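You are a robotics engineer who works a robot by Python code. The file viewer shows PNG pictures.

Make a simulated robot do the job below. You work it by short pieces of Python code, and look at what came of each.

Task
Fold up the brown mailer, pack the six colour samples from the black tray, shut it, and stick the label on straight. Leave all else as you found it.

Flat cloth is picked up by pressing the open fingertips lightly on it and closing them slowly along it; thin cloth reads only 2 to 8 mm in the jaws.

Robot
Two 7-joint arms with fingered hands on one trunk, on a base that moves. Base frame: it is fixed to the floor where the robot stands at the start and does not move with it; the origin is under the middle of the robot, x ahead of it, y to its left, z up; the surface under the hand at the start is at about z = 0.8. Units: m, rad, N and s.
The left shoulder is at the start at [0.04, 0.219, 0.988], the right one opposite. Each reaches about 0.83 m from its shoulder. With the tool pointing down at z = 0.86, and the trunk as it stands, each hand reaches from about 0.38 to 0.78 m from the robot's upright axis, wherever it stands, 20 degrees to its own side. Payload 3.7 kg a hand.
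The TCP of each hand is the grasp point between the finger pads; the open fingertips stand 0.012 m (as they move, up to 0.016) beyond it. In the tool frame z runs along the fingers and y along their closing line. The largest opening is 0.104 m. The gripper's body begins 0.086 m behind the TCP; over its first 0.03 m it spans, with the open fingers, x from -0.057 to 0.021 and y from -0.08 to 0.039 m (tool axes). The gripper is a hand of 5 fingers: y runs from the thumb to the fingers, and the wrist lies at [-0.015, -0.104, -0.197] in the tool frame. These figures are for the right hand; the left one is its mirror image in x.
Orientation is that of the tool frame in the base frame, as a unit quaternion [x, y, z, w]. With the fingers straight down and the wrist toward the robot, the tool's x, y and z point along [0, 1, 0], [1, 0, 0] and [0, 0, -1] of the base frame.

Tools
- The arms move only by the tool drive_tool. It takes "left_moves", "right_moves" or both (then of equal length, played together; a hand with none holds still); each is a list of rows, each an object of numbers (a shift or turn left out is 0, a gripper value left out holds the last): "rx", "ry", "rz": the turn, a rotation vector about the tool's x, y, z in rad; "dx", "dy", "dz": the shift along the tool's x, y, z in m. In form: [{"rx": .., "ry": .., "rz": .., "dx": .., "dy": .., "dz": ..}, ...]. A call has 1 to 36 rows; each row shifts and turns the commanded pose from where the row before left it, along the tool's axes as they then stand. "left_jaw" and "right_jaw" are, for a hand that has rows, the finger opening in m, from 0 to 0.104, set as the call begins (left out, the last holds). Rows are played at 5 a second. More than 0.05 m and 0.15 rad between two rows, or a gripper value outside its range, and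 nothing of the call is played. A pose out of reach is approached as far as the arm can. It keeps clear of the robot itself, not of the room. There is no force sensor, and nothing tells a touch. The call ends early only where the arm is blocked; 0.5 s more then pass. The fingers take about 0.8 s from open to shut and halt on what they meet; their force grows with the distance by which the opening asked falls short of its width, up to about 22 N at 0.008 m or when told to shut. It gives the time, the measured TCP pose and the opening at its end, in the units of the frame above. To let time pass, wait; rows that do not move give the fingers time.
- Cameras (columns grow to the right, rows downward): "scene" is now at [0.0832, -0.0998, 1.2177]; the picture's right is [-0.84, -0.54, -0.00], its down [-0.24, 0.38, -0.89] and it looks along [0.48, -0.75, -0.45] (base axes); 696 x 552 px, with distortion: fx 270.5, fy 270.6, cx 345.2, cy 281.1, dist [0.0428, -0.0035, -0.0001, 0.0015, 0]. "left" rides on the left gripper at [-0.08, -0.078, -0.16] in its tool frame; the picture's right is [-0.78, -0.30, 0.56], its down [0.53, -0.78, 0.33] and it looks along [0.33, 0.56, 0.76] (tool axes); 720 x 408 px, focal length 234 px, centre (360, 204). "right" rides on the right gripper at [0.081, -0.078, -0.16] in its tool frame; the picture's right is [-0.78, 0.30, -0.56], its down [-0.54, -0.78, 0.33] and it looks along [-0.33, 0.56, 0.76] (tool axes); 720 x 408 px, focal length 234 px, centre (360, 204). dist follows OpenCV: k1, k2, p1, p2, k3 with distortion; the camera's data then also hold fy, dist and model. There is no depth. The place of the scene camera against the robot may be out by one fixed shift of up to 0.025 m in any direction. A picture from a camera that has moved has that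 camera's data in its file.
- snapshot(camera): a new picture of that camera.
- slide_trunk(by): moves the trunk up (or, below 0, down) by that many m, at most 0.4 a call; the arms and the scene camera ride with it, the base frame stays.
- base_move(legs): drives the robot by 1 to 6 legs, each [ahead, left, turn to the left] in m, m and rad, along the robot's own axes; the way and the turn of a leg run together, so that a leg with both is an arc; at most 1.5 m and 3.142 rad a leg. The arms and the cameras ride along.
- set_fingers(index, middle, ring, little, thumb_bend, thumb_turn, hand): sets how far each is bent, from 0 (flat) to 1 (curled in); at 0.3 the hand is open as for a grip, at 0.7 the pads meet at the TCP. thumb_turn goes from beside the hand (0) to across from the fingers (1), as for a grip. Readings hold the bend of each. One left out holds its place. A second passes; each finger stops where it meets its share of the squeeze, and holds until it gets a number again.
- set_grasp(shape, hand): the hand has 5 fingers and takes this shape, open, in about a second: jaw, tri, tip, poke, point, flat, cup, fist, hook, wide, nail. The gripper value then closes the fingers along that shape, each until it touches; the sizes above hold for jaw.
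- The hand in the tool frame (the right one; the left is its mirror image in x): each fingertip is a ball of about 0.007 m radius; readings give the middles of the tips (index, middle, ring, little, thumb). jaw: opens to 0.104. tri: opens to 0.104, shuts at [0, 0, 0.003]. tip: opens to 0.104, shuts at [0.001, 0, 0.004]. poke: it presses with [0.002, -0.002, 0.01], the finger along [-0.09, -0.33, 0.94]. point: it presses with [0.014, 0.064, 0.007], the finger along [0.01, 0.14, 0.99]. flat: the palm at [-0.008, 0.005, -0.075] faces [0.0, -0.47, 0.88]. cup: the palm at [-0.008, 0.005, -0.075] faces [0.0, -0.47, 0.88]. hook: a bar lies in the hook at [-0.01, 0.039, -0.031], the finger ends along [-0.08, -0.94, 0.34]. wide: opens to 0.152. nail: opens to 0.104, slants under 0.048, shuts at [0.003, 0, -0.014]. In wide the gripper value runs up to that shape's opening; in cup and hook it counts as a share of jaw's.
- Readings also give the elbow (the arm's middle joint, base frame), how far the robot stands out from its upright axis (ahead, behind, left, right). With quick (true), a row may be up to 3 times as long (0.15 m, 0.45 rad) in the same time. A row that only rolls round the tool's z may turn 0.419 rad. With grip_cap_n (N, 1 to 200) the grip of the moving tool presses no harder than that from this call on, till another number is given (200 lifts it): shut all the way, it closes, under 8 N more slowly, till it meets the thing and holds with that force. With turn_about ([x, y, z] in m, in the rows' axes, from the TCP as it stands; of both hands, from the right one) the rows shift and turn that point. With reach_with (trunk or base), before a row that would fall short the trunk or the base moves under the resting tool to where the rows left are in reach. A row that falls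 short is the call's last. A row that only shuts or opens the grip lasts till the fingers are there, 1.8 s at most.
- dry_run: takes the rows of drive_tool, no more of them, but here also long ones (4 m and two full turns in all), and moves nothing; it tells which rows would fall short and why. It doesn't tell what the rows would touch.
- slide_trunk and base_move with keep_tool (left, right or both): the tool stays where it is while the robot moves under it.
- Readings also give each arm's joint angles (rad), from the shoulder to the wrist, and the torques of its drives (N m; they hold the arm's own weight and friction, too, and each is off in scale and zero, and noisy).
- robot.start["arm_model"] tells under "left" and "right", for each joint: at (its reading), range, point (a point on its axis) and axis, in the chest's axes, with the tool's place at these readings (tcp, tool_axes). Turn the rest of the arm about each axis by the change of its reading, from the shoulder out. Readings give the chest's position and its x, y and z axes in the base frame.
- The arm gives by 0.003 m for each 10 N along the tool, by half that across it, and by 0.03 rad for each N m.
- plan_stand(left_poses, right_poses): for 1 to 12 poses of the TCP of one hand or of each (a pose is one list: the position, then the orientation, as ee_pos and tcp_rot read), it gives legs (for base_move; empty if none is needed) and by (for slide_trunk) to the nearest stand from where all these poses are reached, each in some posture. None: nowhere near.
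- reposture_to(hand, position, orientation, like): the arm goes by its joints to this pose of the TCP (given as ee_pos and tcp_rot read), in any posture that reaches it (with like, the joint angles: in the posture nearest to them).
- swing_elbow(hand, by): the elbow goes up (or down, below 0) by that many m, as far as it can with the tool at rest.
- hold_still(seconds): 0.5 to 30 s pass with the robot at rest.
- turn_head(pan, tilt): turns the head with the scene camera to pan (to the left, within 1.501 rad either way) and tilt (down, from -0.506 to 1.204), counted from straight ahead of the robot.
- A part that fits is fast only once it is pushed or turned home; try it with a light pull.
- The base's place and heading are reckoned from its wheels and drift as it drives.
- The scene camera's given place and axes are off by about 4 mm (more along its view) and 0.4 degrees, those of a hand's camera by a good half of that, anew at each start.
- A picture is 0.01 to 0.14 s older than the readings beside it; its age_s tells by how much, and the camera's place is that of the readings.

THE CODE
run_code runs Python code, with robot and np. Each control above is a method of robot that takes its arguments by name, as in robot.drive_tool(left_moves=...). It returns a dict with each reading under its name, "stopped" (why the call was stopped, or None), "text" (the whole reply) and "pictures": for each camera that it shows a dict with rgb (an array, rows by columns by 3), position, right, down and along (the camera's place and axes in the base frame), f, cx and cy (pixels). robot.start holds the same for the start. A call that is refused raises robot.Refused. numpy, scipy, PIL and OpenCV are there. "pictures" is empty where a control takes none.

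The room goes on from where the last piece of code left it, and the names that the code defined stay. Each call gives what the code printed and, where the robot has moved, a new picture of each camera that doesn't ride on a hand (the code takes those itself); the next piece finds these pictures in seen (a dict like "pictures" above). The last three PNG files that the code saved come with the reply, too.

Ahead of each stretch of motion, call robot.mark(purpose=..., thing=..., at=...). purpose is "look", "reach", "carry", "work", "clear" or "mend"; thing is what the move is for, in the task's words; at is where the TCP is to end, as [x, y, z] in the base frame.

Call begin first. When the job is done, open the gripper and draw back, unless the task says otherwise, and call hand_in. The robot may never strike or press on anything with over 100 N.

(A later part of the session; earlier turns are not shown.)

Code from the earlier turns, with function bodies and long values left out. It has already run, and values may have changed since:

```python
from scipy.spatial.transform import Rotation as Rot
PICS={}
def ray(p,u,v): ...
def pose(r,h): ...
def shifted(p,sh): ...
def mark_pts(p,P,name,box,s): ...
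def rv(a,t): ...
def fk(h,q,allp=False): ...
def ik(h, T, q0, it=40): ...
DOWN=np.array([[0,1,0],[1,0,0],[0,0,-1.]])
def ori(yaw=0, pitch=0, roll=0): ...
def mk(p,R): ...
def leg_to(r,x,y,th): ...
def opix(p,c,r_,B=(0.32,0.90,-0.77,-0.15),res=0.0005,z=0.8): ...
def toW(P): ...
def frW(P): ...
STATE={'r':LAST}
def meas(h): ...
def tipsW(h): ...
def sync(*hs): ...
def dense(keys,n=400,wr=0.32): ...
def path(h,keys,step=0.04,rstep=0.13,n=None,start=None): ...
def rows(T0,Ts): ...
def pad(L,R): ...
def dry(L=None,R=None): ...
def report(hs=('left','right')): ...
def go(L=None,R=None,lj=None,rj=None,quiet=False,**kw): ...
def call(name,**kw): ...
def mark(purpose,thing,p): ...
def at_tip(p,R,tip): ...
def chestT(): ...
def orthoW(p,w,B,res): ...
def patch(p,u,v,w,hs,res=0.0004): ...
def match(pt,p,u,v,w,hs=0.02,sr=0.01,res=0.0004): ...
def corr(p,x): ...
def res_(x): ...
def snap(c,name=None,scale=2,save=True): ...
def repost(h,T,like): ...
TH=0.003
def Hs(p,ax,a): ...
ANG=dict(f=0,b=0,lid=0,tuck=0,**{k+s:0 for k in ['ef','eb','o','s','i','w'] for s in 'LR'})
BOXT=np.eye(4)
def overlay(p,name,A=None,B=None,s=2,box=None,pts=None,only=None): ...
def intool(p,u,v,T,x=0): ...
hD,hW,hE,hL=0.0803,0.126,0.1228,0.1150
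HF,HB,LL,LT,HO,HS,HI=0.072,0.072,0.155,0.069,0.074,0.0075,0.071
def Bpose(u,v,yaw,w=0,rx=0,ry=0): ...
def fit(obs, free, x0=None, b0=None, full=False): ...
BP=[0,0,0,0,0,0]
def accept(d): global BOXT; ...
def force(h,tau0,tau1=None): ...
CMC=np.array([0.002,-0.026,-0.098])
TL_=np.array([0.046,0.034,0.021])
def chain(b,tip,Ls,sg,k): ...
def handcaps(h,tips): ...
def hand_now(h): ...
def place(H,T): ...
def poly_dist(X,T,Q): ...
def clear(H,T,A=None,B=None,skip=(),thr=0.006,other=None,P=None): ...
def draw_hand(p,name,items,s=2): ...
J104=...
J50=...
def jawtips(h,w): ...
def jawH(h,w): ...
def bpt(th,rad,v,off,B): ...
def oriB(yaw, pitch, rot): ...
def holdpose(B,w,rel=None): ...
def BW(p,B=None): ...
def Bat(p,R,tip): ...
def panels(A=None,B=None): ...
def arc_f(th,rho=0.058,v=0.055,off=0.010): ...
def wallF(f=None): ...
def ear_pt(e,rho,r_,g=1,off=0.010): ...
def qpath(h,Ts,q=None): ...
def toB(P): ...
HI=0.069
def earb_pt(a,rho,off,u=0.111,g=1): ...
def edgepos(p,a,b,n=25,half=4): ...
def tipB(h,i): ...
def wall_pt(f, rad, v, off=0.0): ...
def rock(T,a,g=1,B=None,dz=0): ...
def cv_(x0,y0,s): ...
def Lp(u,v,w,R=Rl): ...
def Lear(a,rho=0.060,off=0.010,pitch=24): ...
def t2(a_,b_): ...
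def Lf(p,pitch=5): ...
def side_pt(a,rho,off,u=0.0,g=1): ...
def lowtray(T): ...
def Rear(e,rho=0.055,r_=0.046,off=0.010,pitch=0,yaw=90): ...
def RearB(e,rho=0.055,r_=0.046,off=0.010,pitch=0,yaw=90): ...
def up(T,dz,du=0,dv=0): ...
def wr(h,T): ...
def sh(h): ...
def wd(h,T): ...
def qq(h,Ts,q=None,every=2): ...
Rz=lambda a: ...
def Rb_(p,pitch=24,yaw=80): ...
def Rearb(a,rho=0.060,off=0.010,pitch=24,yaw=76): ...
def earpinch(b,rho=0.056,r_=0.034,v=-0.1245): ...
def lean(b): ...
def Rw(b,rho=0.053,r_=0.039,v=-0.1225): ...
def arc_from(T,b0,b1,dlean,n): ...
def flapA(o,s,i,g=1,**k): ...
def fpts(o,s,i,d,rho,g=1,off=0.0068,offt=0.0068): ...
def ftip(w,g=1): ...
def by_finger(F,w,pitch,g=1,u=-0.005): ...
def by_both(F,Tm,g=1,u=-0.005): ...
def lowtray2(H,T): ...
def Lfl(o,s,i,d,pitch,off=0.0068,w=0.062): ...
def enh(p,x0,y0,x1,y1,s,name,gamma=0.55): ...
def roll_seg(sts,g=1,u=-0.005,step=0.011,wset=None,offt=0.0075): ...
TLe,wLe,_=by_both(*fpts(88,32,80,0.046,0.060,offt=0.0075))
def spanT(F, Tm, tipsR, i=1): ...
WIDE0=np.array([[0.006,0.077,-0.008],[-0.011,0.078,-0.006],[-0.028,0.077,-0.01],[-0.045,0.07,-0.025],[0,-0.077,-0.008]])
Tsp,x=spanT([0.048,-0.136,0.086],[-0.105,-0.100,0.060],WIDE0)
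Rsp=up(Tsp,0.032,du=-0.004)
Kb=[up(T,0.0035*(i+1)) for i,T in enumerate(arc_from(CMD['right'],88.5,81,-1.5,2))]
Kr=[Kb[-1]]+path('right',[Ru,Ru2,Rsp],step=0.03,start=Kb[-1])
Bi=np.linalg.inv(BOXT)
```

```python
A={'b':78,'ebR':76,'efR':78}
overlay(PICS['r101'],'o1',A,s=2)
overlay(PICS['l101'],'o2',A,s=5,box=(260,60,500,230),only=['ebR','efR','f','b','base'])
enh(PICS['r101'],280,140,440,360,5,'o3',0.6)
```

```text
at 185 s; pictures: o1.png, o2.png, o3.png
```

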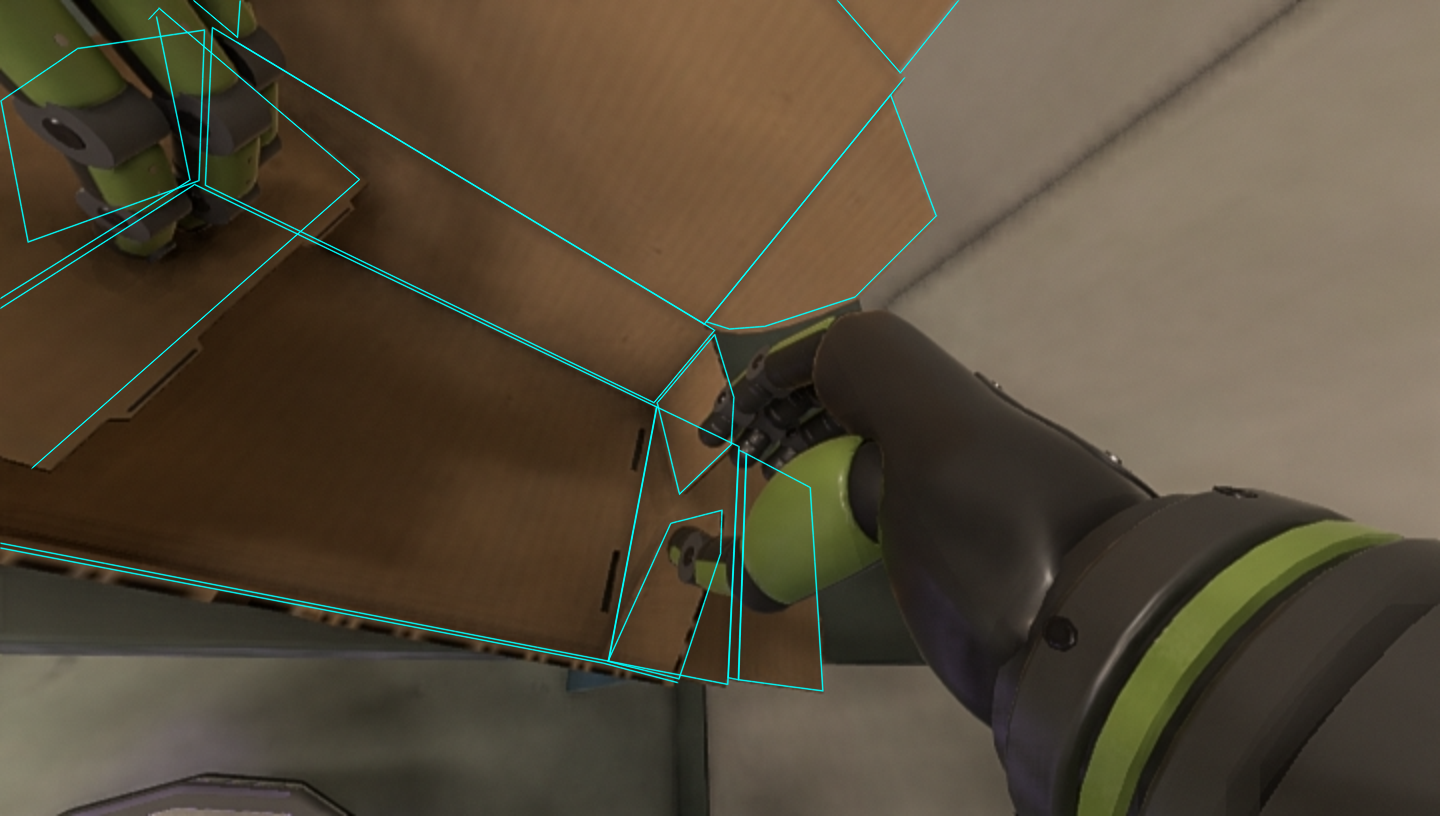

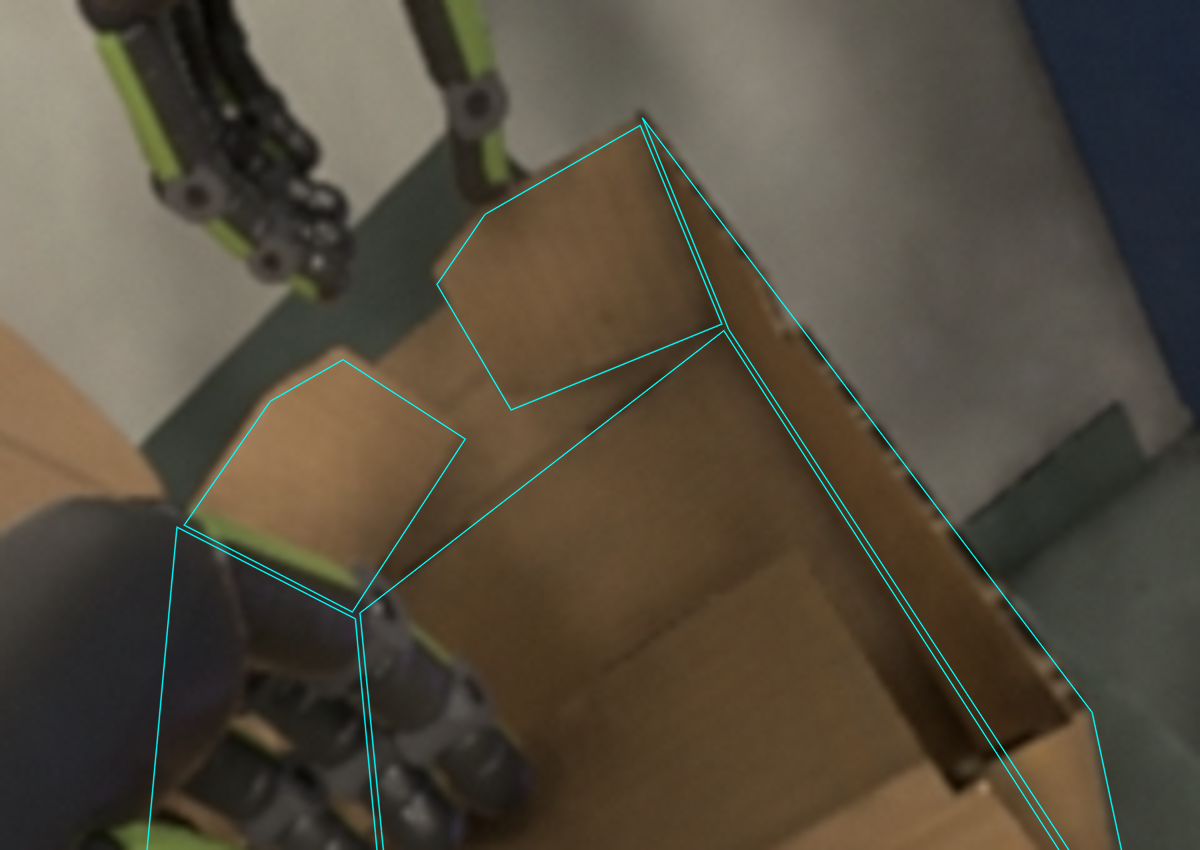

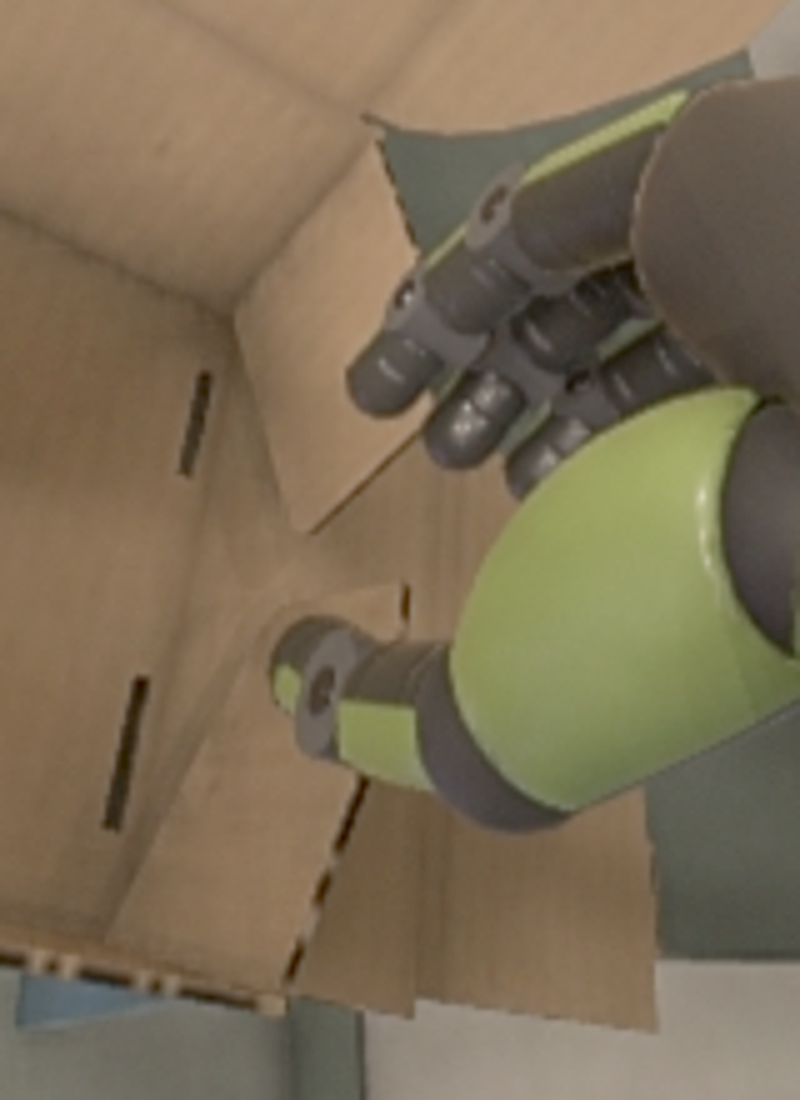

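```python
c=cv_(280,140,5)
obs=[('r101','ebR',(hD+0.003,-(hE+0.075),TH),*c(310,533)),
('r101','ebR',((hD+0.070,-hE,TH),(hD+0.067,-(hE+0.051),TH)),*c(376,146)),
('r101','ebR',((hD+0.070,-hE,TH),(hD+0.067,-(hE+0.051),TH)),*c(410,242)),
('r101','lid',(hD+HB+LL,-hL,TH),900,72),
('r101','efR',(-(hD+0.054),-(hE+0.075),TH),*c(401,583)),
('r101','f',((-hD-HF,-hE),(-hD-HF,hE)),0,555),('r101','f',((-hD-HF,-hE),(-hD-HF,hE)),660,678),
('r101','f',(-hD-HF,-hE),*c(281,1003)),
('r101','iR',(-0.0737,-(hW+HO+HS+HI),TH),*c(655,1030)),
('r101','oR',(-hD,-(hW+HO),TH),*c(412,1015)),
('r101','base',(0.0585,-0.1203,TH),*c(205,371)),('r101','base',(0.0265,-0.1203,TH),*c(186,477)),
('r101','base',(-0.0265,-0.1203,TH),*c(141,677)),('r101','base',(-0.0585,-0.1203,TH),*c(112,830)),
]
d=fit(obs,['u','v','yaw','f','b','ebR','efR'],{'b':78,'ebR':76,'efR':78})
r=call('set_grasp',shape='wide',hand='right')
print(np.round(r['right_fingertips'],4),r['right_gripper_width']);report(['right'])
```

```text
{'u': -0.0267, 'v': 0.0067, 'yaw': -6.8423, 'f': 80.302, 'b': 77.1624, 'ebR': 70.9812, 'efR': 74.3188} res [-0.5  0.4  0.4  1.2 -0.1  0.9  0.2 -0.3  0.4  0.1  0.2 -0.3 -0.2 -0.1
  0.3 -0.2 -0.2 -0.5 -0.7 -0.9 -0.2  0.5 -0.7  0.4]
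[[ 0.006   0.0821 -0.0138]
 [-0.013   0.0818 -0.012 ]
 [-0.0279  0.0821 -0.0158]
 [-0.0464  0.0743 -0.0348]
 [-0.0012 -0.082  -0.0129]] 0.1496
right pos [-0.0681 -0.1056  0.0975] err mm [-0.4 -0.7  0.7] rot 0.006 w 0.1496 q [ 1.43  0.65 -1.63  2.47  0.59 -1.85  1.85] elb [-0.19 -0.37  0.28]
   tips [[8.7, -121.8, 125.9], [3.4, -140.0, 124.0], [-1.1, -154.2, 127.8], [-17.0, -168.9, 145.0], [-148.1, -83.5, 95.4]]
at 186 s; pictures: scene
```

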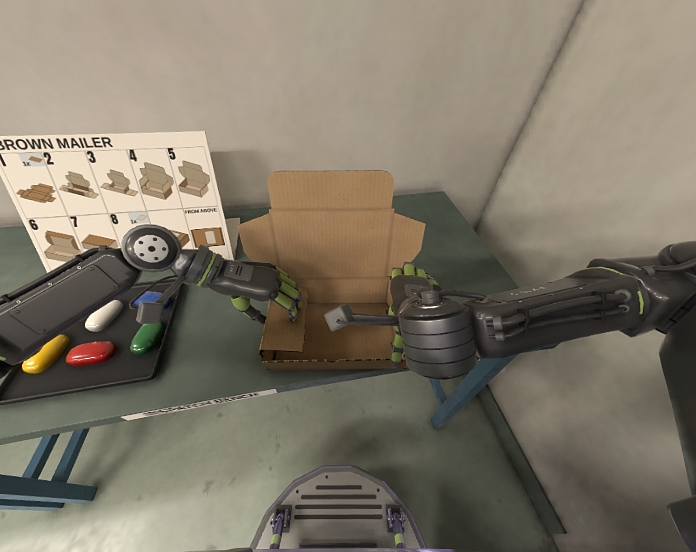

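```python
snap('right','r102',save=False);snap('left','l102',save=False)
accept(d)
overlay(PICS['r102'],'o1',None,s=6,box=(300,130,460,290),only=['ebR','efR','f'],pts=tipsW('right'))
enh(PICS['r102'],300,130,460,290,6,'o2',0.6)
overlay(PICS['l102'],'o3',None,s=6,box=(250,40,450,200),only=['ebR','efR','f'],pts=tipsW('right'))
```

```text
at 186 s; pictures: o1.png, o2.png, o3.png
```

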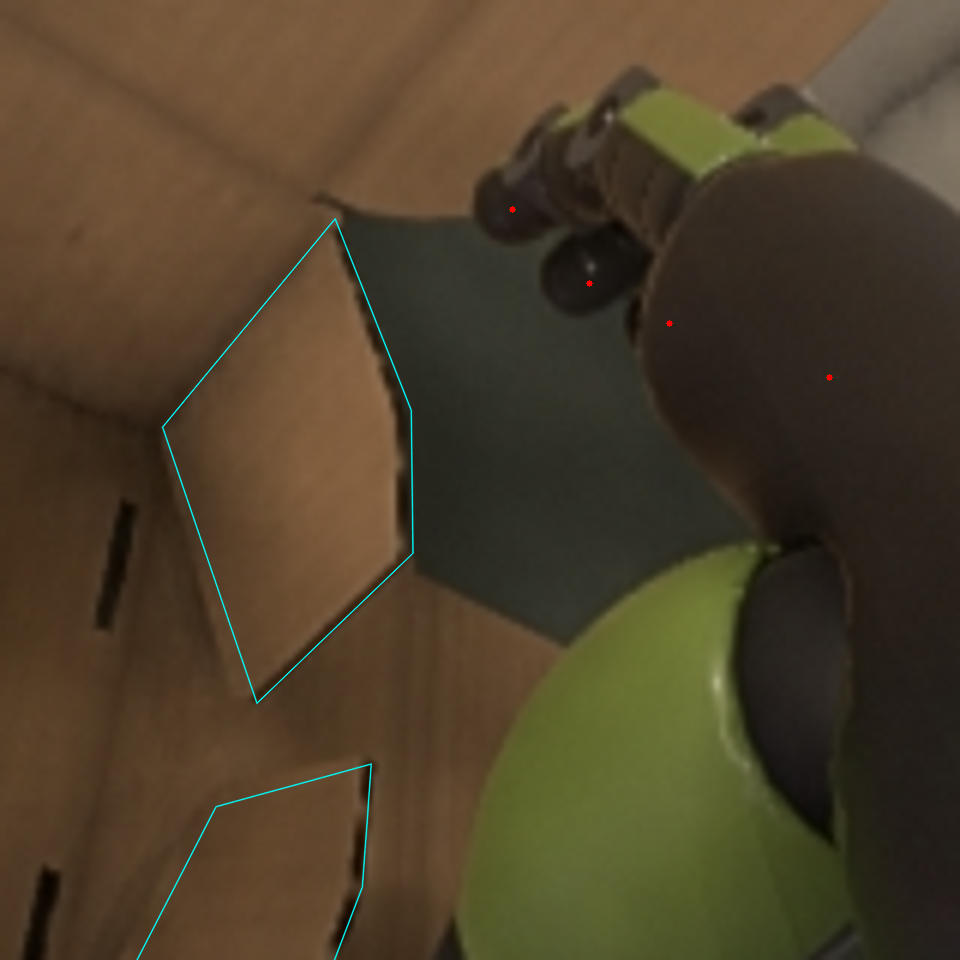

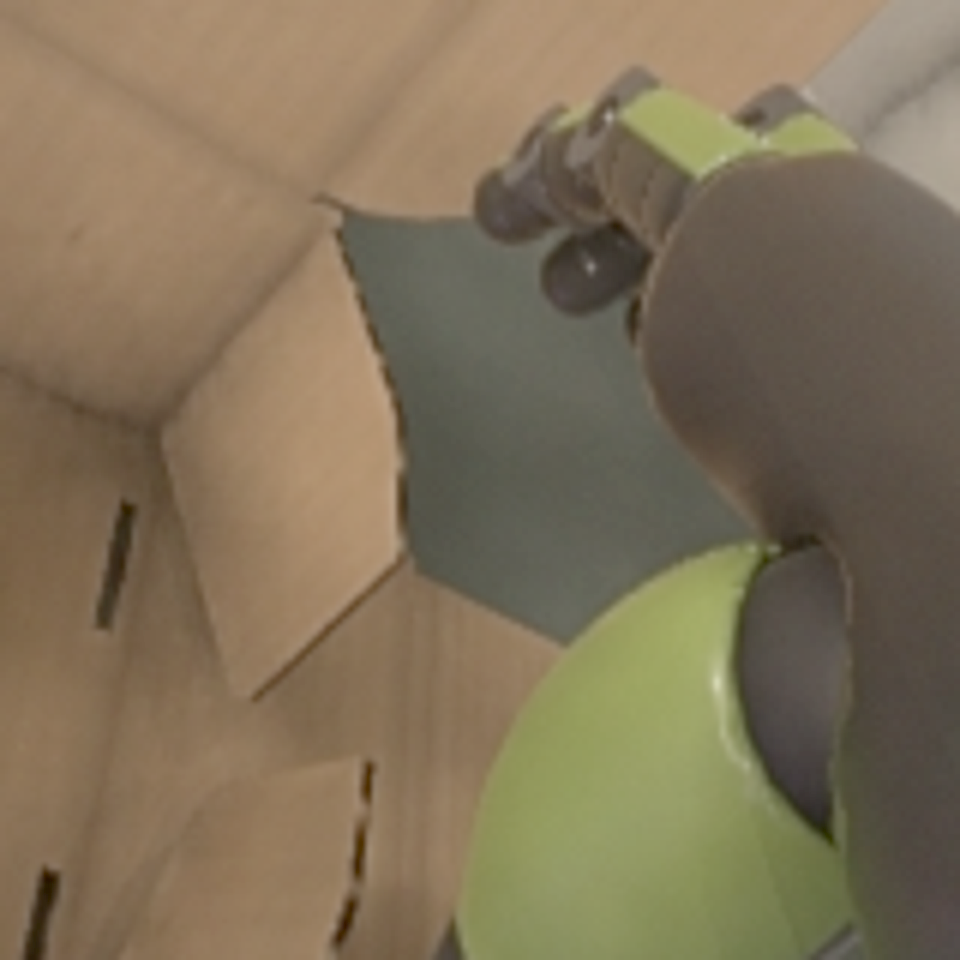

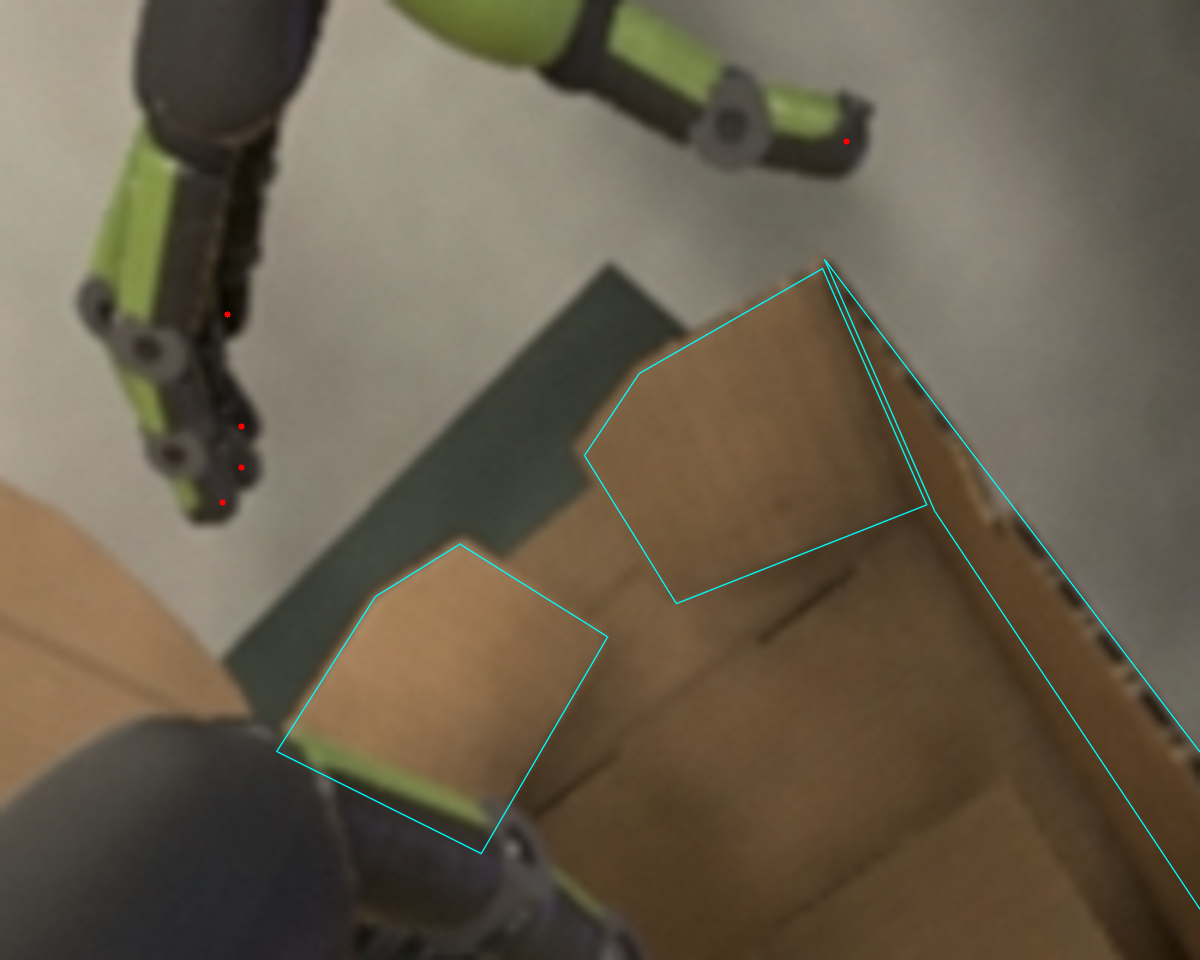

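```python
c=cv_(300,130,6)
E=((hD+0.070,-hE),(hD+0.067,-(hE+0.051)))
obs2=[o for o in obs if o[1]!='ebR']+[('r102','ebR',E,*c(340,235)),('r102','ebR',E,*c(370,330)),('r102','ebR',E,*c(393,400)),('r102','ebR',(hD+0.054,-(hE+0.075)),*c(405,550)),('r102','ebR',(hD+0.003,-(hE+0.075)),*c(253,699))]
d=fit(obs2,['u','v','yaw','f','b','ebR','efR']);accept(d)
M=meas('right');Mi=np.linalg.inv(M)
def on_tool_x(pn,px,py,x=0.0,M=M):
    o,dd=ray(PICS[pn],*(np.array([px,py])/2-0.25));o2=toW(o);d2=toW(o+dd)-o2;Mi=np.linalg.inv(M);o3=(Mi@np.r_[o2,1])[:3];d3=Mi[:3,:3]@d2;return o3+d3*(x-o3[0])/d3[0]
c3=cv_(250,40,6)
for n,p,x in (('tip',(835,145),0),('dip',(732,122),0),('pip',(585,40),0),('idx tip',(212,500),0.006),('idx dip',(175,455),0.006),('idx pip',(150,350),0.006)):print(n,on_tool_x('l102',*c3(*p),x).round(4))
P=panels(None,np.eye(4))
for rho in (0.04,0.046,0.051):print(rho,(P['ebR'][0]@np.r_[hD+0.070-0.003*rho/0.051,-(hE+rho),TH/2,1])[:3].round(4))
print((P['f'][0]@np.r_[-hD-HF,-0.1,0,1])[:3].round(4))
```

```text
{'u': -0.0268, 'v': 0.0067, 'yaw': -6.8306, 'f': 80.3195, 'b': 77.2367, 'ebR': 72.3005, 'efR': 74.2983} res [-0.1  0.9  0.2 -0.3  0.4  0.1  0.2 -0.3 -0.2 -0.1  0.3 -0.2 -0.2 -0.5
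 -0.7 -0.9 -0.2  0.5 -0.7  0.5 -0.   0.9  1.4 -0.2  0.1 -0.9  0.3]
tip [ 0.     -0.0799 -0.0134]
dip [ 0.     -0.0629 -0.0274]
pip [ 0.     -0.0436 -0.054 ]
idx tip [ 0.006   0.0839 -0.0149]
idx dip [ 0.006   0.0836 -0.028 ]
idx pip [ 0.006   0.0711 -0.0497]
0.04 [ 0.0585 -0.1364  0.0773]
0.046 [ 0.0529 -0.1382  0.0782]
0.051 [ 0.0482 -0.1397  0.079 ]
[-0.0954 -0.1     0.0735]
at 186 s; pictures: none, as the robot has not moved
```

```python
WIDE=np.array(STATE['r']['right_fingertips']);print(J50,J104)
def widetips(w):
    ws=np.array([0.05,0.104,0.1496]);Y=np.array([J50,J104,WIDE]);out=np.zeros((5,3))
    for i in range(5):
        for k in range(3):out[i,k]=np.polyval(np.polyfit(ws,Y[:,i,k],2),w)
    return out
print(np.round(chain(CMC,WIDE[4],TL_,-1,2.0),4));print(np.round(chain(CMC,J104[4],TL_,-1,2.0),4))
def thumbC(t,al=0.007,rr=0.0075):
    J=chain(CMC,t[4],TL_,-1,2.0);e=J[2]-J[3];e/=np.linalg.norm(e);n=np.array([0,-e[2],e[1]]);n*=np.sign(n[1]);return t[4]+al*e+rr*n
def span_state(f,b,pre=0.0,rho=0.046,vt=-0.103,al=0.007,gap=0.0,eb=None):
    A={'f':f,'b':b}
    if eb:A['ebR']=eb
    P=panels(A,np.eye(4));F=(P['ebR'][0]@np.r_[hD+0.070-0.003*rho/0.051+0.0068,-(hE+rho),TH/2,1])[:3]-[0,0,pre]
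    C=(P['f'][0]@np.r_[-hD-HF,vt,0,1])[:3]-[gap,0,0]
    ws=np.linspace(0.09,0.16,71);D=[np.linalg.norm(widetips(w)[1]-thumbC(widetips(w),al)) for w in ws];w=float(np.interp(np.linalg.norm(F-C),D,ws))
    t=widetips(w);t2=t.copy();t2[4]=thumbC(t,al);T,x=spanT(F,C,t2);return T,w,x,F
for f,b in ((80.3,77.2),(83,80),(86,84),(89,88),(90,90)):
    T,w,x,F=span_state(f,b);print(f,b,(np.linalg.inv(BOXT)@T)[:3,3].round(4),round(w,4),x.round(1),F.round(4),'wd',round(wd('right',T),3),clear(handcaps('right',widetips(w)),T,{'f':f,'b':b},other=(hand_now('left'),meas('left'))))
```

```text
[[ 0.0054  0.0324  0.0045]
 [-0.0112  0.032   0.0036]
 [-0.0271  0.0335 -0.0002]
 [-0.0418  0.0354 -0.0124]
 [ 0.0005 -0.0332  0.003 ]] [[ 0.0066  0.0585  0.003 ]
 [-0.0106  0.0594  0.004 ]
 [-0.0277  0.0594  0.    ]
 [-0.043   0.0567 -0.019 ]
 [ 0.0002 -0.0593  0.0021]]
[[ 0.002  -0.026  -0.098 ]
 [ 0.0005 -0.0515 -0.0592]
 [-0.0005 -0.0704 -0.0306]
 [-0.0012 -0.082  -0.0129]]
[[ 0.002  -0.026  -0.098 ]
 [ 0.0012 -0.0412 -0.0524]
 [ 0.0006 -0.0524 -0.0187]
 [ 0.0002 -0.0593  0.0021]]
80.3 77.2 [-0.0231 -0.1131  0.0654] 0.1497 [-8.7  5.2] [ 0.0544 -0.1382  0.0849] wd 0.263 {'t1-f': 5, 't2-f': 0, 'm2-ebR': -2}
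83 80 [-0.0238 -0.1135  0.0683] 0.1423 [-9.3  5. ] [ 0.0505 -0.1382  0.0835] wd 0.263 {'t1-f': 5, 't2-f': 0, 'm2-ebR': -2}
86 84 [-0.025  -0.1138  0.071 ] 0.1329 [-10.1   4.5] [ 0.0449 -0.1382  0.0812] wd 0.263 {'t1-f': 5, 't2-f': 0, 'm2-ebR': -2}
89 88 [-0.026  -0.1141  0.0729] 0.1237 [-10.9   3.8] [ 0.0395 -0.1382  0.0786] wd 0.264 {'t1-f': 6, 't2-f': 0, 'm2-ebR': -2}
90 90 [-0.0267 -0.1142  0.0733] 0.1198 [-11.2   3.4] [ 0.0369 -0.1382  0.0771] wd 0.264 {'t1-f': 6, 't2-f': 0, 'm2-ebR': -2}
at 186 s; pictures: none, as the robot has not moved
```

```python
def thumbC(t,al=0.007,rr=0.0075):
    w=t[1][1]-t[4][1]-0.0145;a=np.radians(np.interp(w,[0.104,0.15],[22,50]));e=np.array([0,np.sin(a),-np.cos(a)]);n=np.array([0,np.cos(a),np.sin(a)]);return t[4]+al*e+rr*n
def span_state(f,b,pre=0.0,rho=0.046,vt=-0.103,al=0.005,gap=0.0,eb=None,w=None):
    A={'f':f,'b':b}
    if eb:A['ebR']=eb
    P=panels(A,np.eye(4));F=(P['ebR'][0]@np.r_[hD+0.070-0.003*rho/0.051+0.0068,-(hE+rho),TH/2,1])[:3]-[0,0,pre]
    C=(P['f'][0]@np.r_[-hD-HF,vt,0,1])[:3]-[gap,0,0]
    ws=np.linspace(0.09,0.16,71);D=[np.linalg.norm(widetips(w_)[1]-thumbC(widetips(w_),al)) for w_ in ws];w_=float(np.interp(np.linalg.norm(F-C),D,ws))
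    t=widetips(w or w_);t2=t.copy();t2[4]=thumbC(t,al);T,x=spanT(F,C,t2);return T,w_,x,F
for f,b in ((80.3,77.2),(83,80),(86,84),(89,88),(90,90)):
    T,w,x,F=span_state(f,b,rho=0.048);print(f,b,(np.linalg.inv(BOXT)@T)[:3,3].round(4),round(w,4),x.round(1),F.round(4))
T0,w,x,F=span_state(80.3,77.2,pre=-0.002,rho=0.048,w=0.1496)
P=path('right',[up(T0,0.012),T0],step=0.014);dry(R=P)
mark('mend','front wall and back ear of the mailer',T0[:3,3])
go(R=P)
print([np.round(tipB('right',i)*1e3,1) for i in range(5)])
snap('right','r103',save=False);snap('left','l103',save=False)
overlay(PICS['r103'],'o1',None,s=6,box=(300,110,460,270),only=['ebR','efR','f'],pts=tipsW('right'))
enh(PICS['r103'],260,110,460,408,3.3,'o2',0.6)
overlay(PICS['l103'],'o3',None,s=6,box=(250,40,450,200),only=['ebR','efR','f'],pts=tipsW('right'))
```

```text
80.3 77.2 [-0.0239 -0.1135  0.0691] 0.1467 [-9.2  4. ] [ 0.0525 -0.1388  0.0852]
83 80 [-0.0245 -0.1138  0.0716] 0.1395 [-9.8  3.7] [ 0.0486 -0.1388  0.0837]
86 84 [-0.0258 -0.1142  0.0738] 0.1304 [-10.5   3.2] [ 0.043  -0.1388  0.0813]
89 88 [-0.0268 -0.1144  0.0752] 0.1214 [-11.4   2.5] [ 0.0376 -0.1388  0.0785]
90 90 [-0.0275 -0.1145  0.0755] 0.1176 [-11.8   2. ] [ 0.035  -0.1388  0.077 ]
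every row is in reach
right fingertips at the last pose, as now bent (base frame): [[0.363, -0.682, 0.892], [0.353, -0.697, 0.89], [0.346, -0.711, 0.894], [0.328, -0.722, 0.912], [0.219, -0.605, 0.878]]
right pos [-0.0651 -0.1038  0.0683] err mm [-0.1 -1.2  1.1] rot 0.006 w 0.152 q [ 1.39  0.66 -1.65  2.39  0.63 -1.76  1.83] elb [-0.2  -0.38  0.27]
   tips [[15.2, -120.3, 88.6], [10.4, -138.6, 88.5], [4.3, -153.9, 91.4], [-6.2, -168.6, 113.1], [-146.9, -79.7, 76.3]]
[array([  56.8, -121. ,   90.1]), array([  54.2, -139.8,   90. ]), array([  50. , -155.7,   92.9]), array([  41.3, -171.6,  114.6]), array([-109.1, -100.1,   77.8])]
at 187 s; pictures: scene, o1.png, o2.png, o3.png
```

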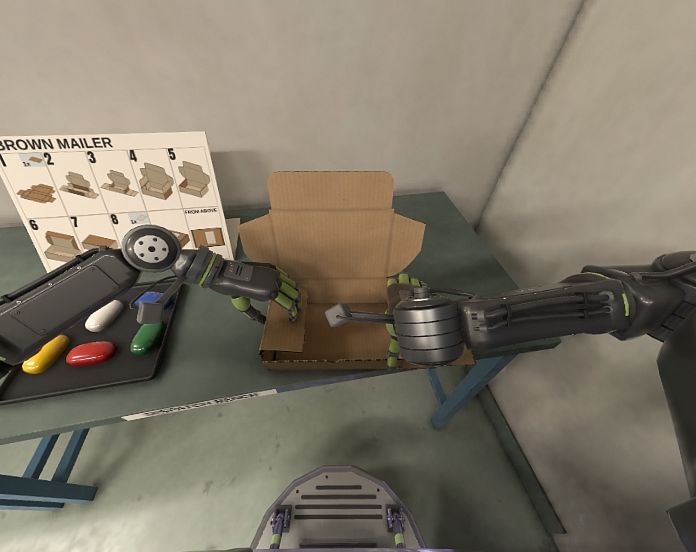

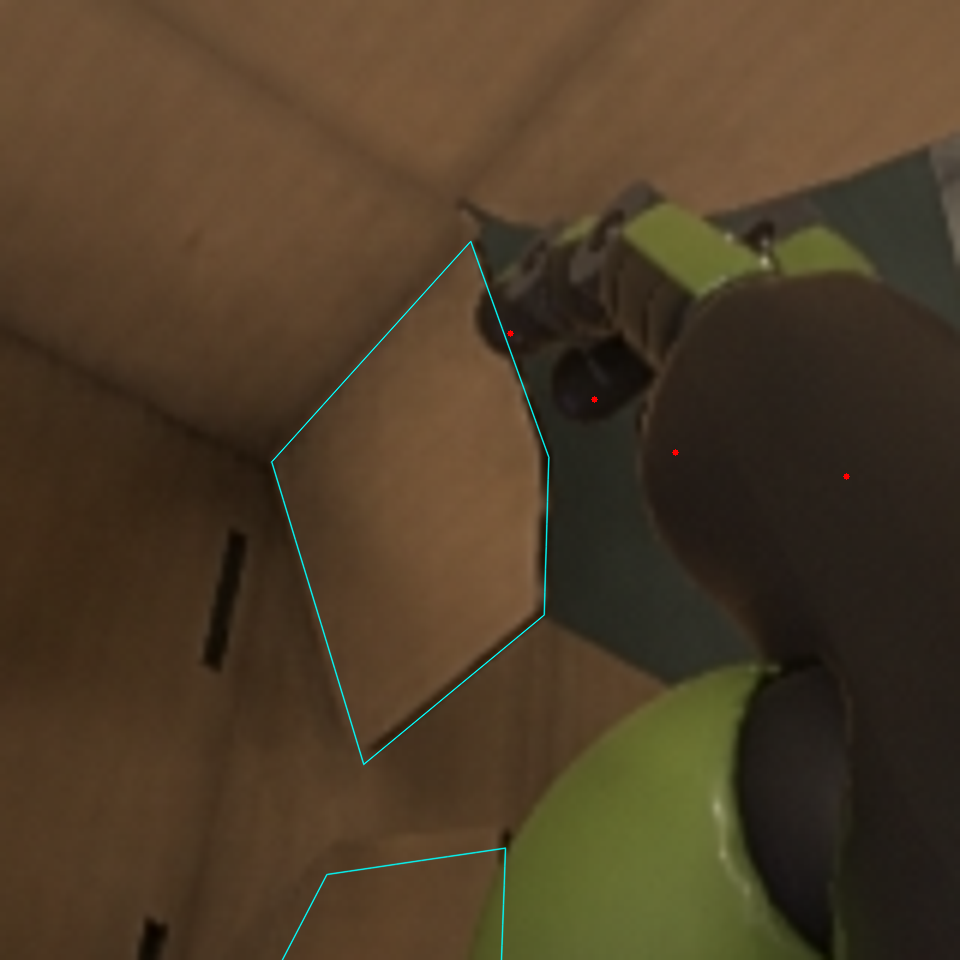

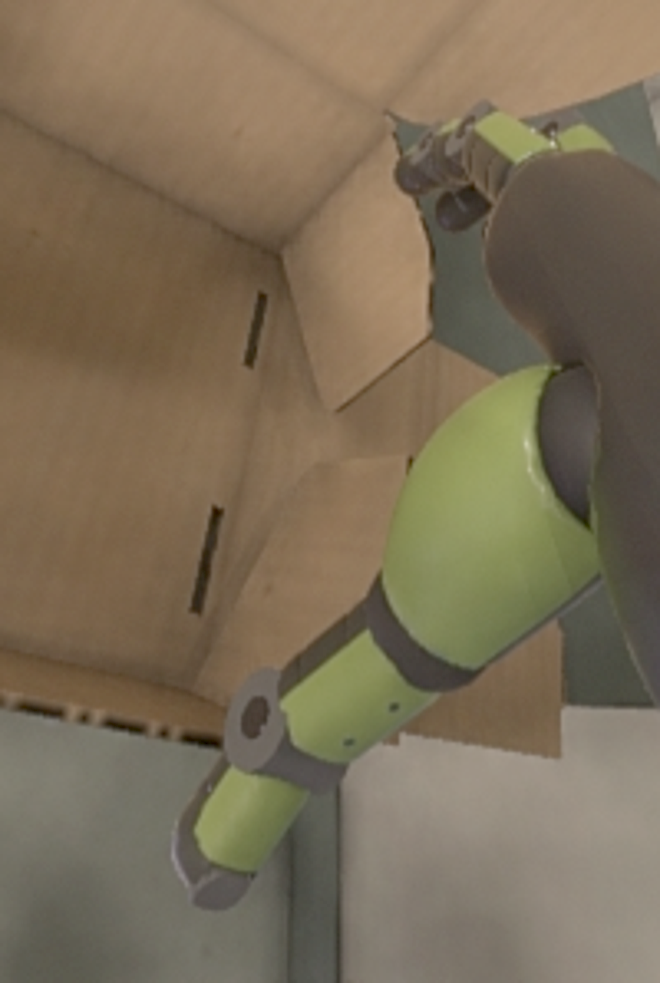

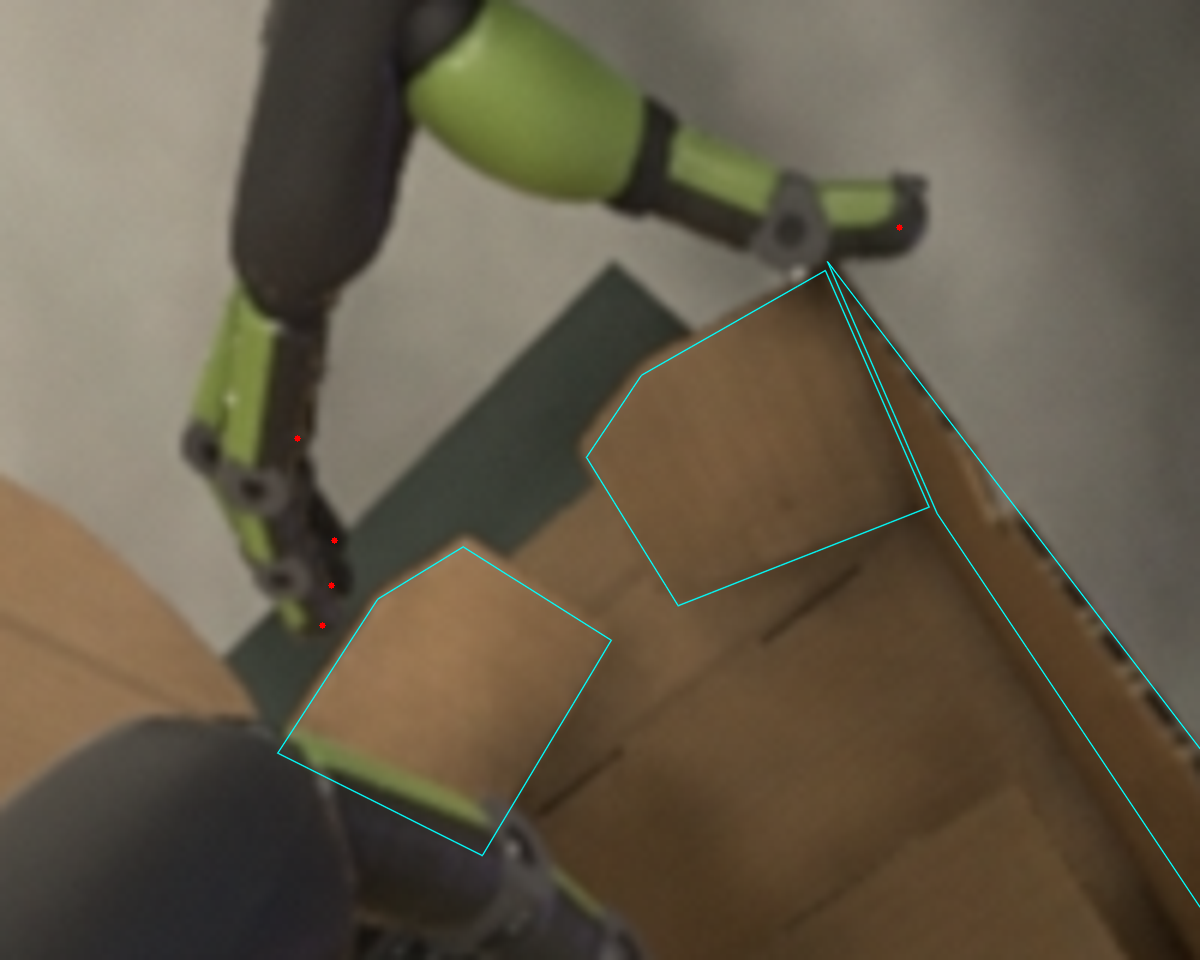

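```python
def span_go(f,b,pre=0.004,dv=0.0007,**k):
    T,w,x,F=span_state(f,b,pre=pre,rho=0.048,**k);T=up(T,-0.001,0,dv)
    go(R=[T],rj=w,quiet=True);M=meas('right');print(f,b,'w',round(w,4),STATE['r']['right_gripper_width'],'err',np.round((M[:3,3]-T[:3,3])*1e3,1),'F',np.round(F*1e3,1),'mid',np.round(tipB('right',1)*1e3,1),'th',np.round(tipB('right',4)*1e3,1))
mark('mend','front and back wall of the mailer (draw them upright)',span_state(90,90)[0][:3,3])
span_go(80.3,77.2);span_go(83,80)
snap('right','r104',save=False);snap('left','l104',save=False)
A={'f':83,'b':80}
overlay(PICS['r104'],'o1',A,s=6,box=(300,110,460,270),only=['ebR','efR','f'],pts=tipsW('right'))
overlay(PICS['r104'],'o2',A,s=2)
overlay(PICS['l104'],'o3',A,s=6,box=(250,40,450,200),only=['ebR','efR','f'],pts=tipsW('right'))
```

```text
80.3 77.2 w 0.1465 0.1498 err [-1.8  0.9  2.7] F [  52.5 -138.8   81.2] mid [  51.4 -136.7   84.9] th [-103.4  -99.    77.1]
83 80 w 0.1393 0.1444 err [0.3 1.1 2.7] F [  48.6 -138.8   79.7] mid [  50.  -136.6   83.8] th [-98.3 -99.   77. ]
at 188 s; pictures: scene, o1.png, o2.png, o3.png
```

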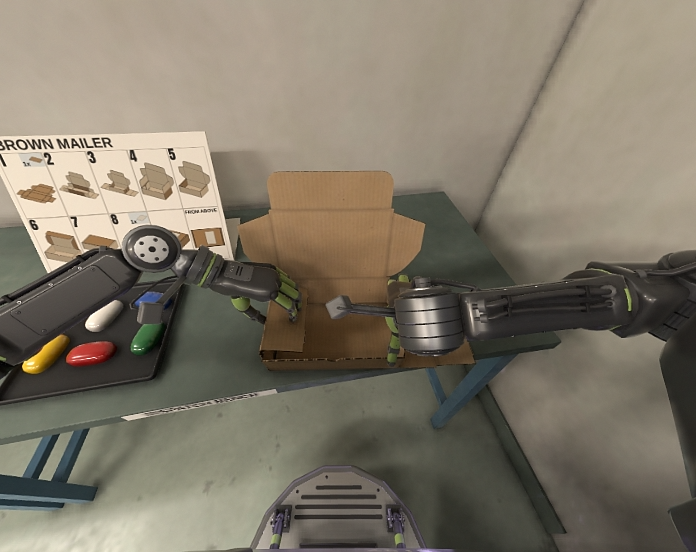

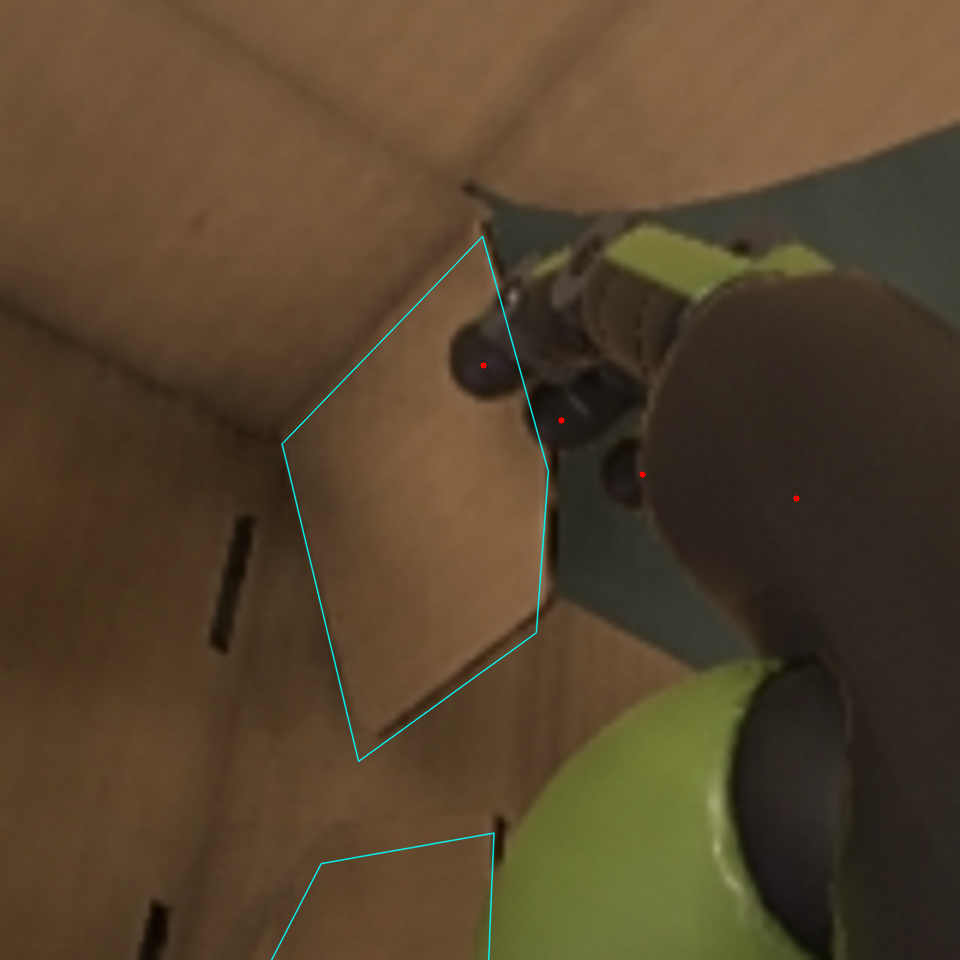

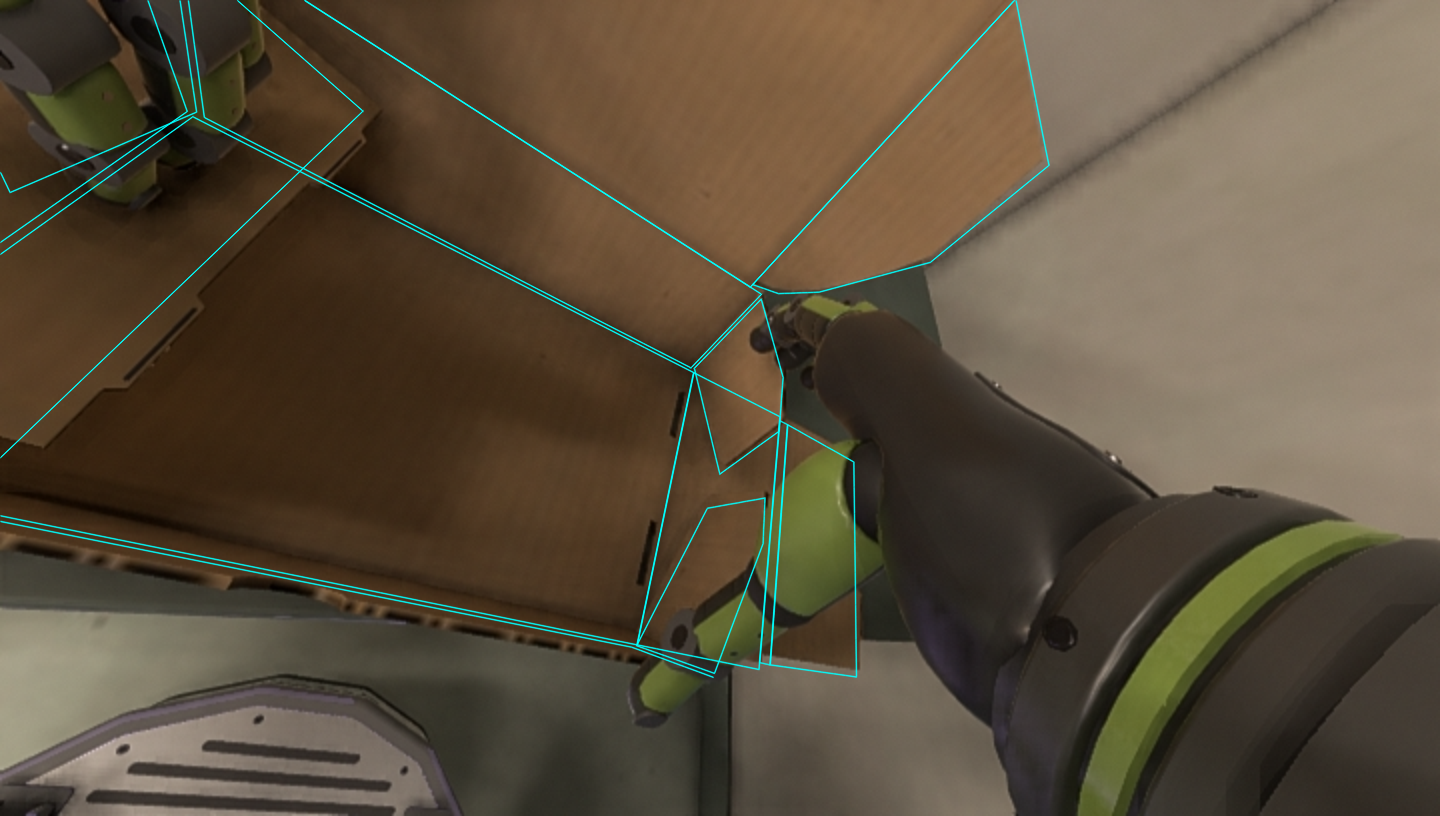

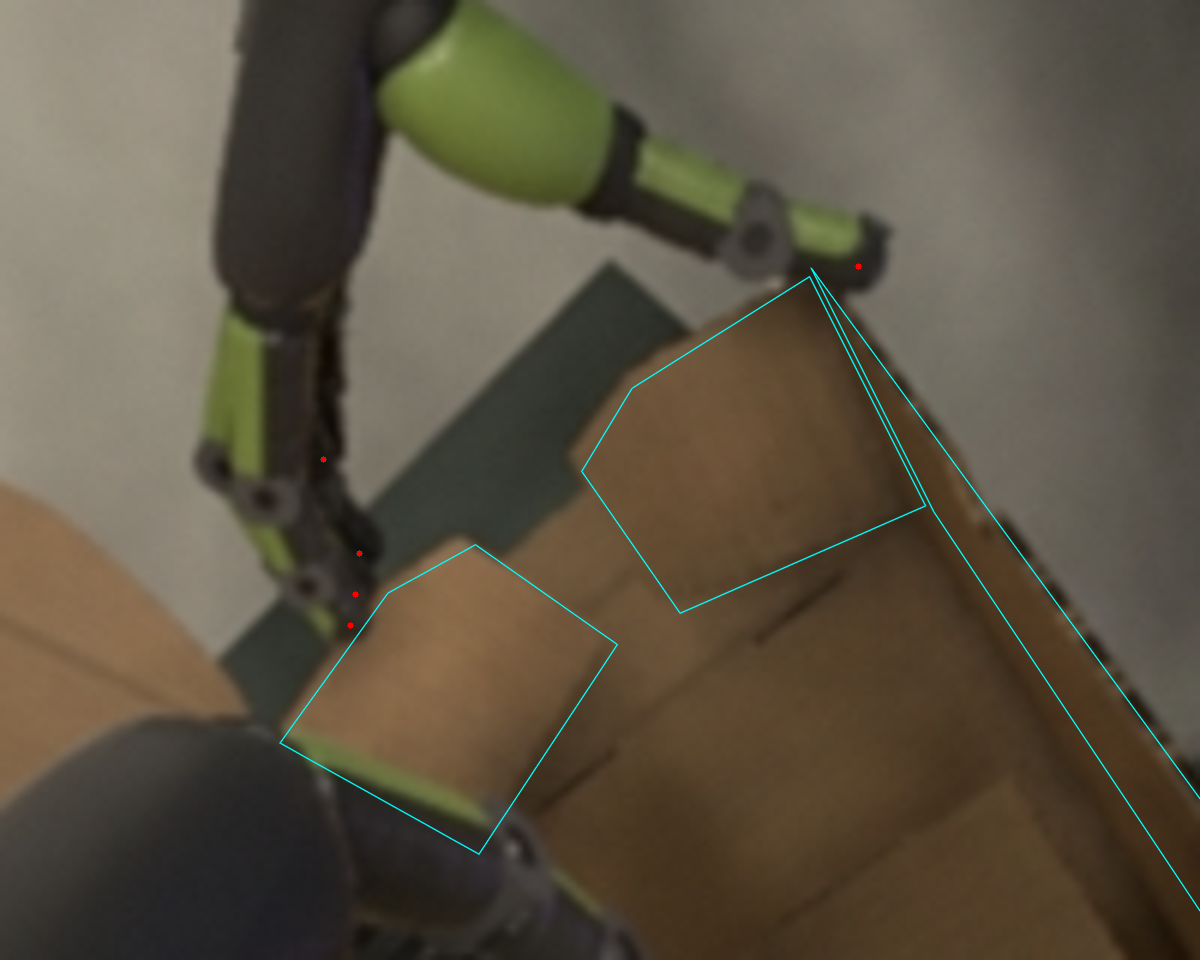

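```python
enh(PICS['r104'],0,0,720,408,2,'o2',0.6)
c=cv_(300,110,6)
obs=[('r104','ebR',(hD+0.054,-(hE+0.075)),*c(552,597)),('r104','ebR',(hD+0.003,-(hE+0.075)),*c(378,740)),
('r104','base',(0.0585,-0.1203,TH),*c(246,517)),('r104','base',(0.0265,-0.1203,TH),*c(219,651)),('r104','base',(-0.0265,-0.1203,TH),*c(160,903)),('r104','base',(-0.0585,-0.1203,TH),641,584),
('r104','f',((-hD-HF,-hE),(-hD-HF,hE)),0,538),('r104','f',((-hD-HF,-hE),(-hD-HF,hE)),620,657),('r104','efR',(-(hD+0.054),-(hE+0.075)),*c(500,820)),
('r104','lid',(hD+HB,-hL),*c(468,186)),('r104','iR',(-0.0737,-(hW+HO+HS+HI),TH),858,671),('r104','wR',(hD+HB+0.126,-(hL+0.064),TH),1048,160)]
d=fit(obs,['u','v','yaw','f','b','ebR','efR'])
report()
```

```text
{'u': -0.0217, 'v': 0.0047, 'yaw': -7.3952, 'f': 79.709, 'b': 78.6291, 'ebR': 71.4746, 'efR': 76.1983} res [ 0.3  1.2 -0.5 -0.   1.1 -0.8  0.6 -0.9  0.6  0.5 -0.2  0.2 -0.4  0.5
  0.3 -0.3 -1.4 -0.4  0.   0.3 -1.   0.2]
left pos [-0.0178  0.1126  0.0719] err mm [-0.7 -1.4  0.8] rot 0.015 w 0.0456 q [ 0.86  0.91 -0.91  1.91  1.8  -1.09 -0.82] elb [-0.17  0.49  0.19]
   tips [[-27.2, 84.6, 74.3], [-9.4, 82.8, 76.1], [5.5, 80.7, 79.5], [21.6, 80.8, 91.0], [-14.4, 141.1, 62.5]]
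right pos [-0.0646 -0.1016  0.07  ] err mm [0.3 1.1 2.7] rot 0.007 w 0.1444 q [ 1.39  0.66 -1.62  2.37  0.69 -1.74  1.81] elb [-0.2  -0.38  0.27]
   tips [[9.2, -117.3, 83.6], [6.6, -134.9, 82.3], [1.2, -151.0, 84.3], [-8.1, -164.2, 104.6], [-136.2, -79.9, 75.5]]
at 188 s; pictures: o2.png
```

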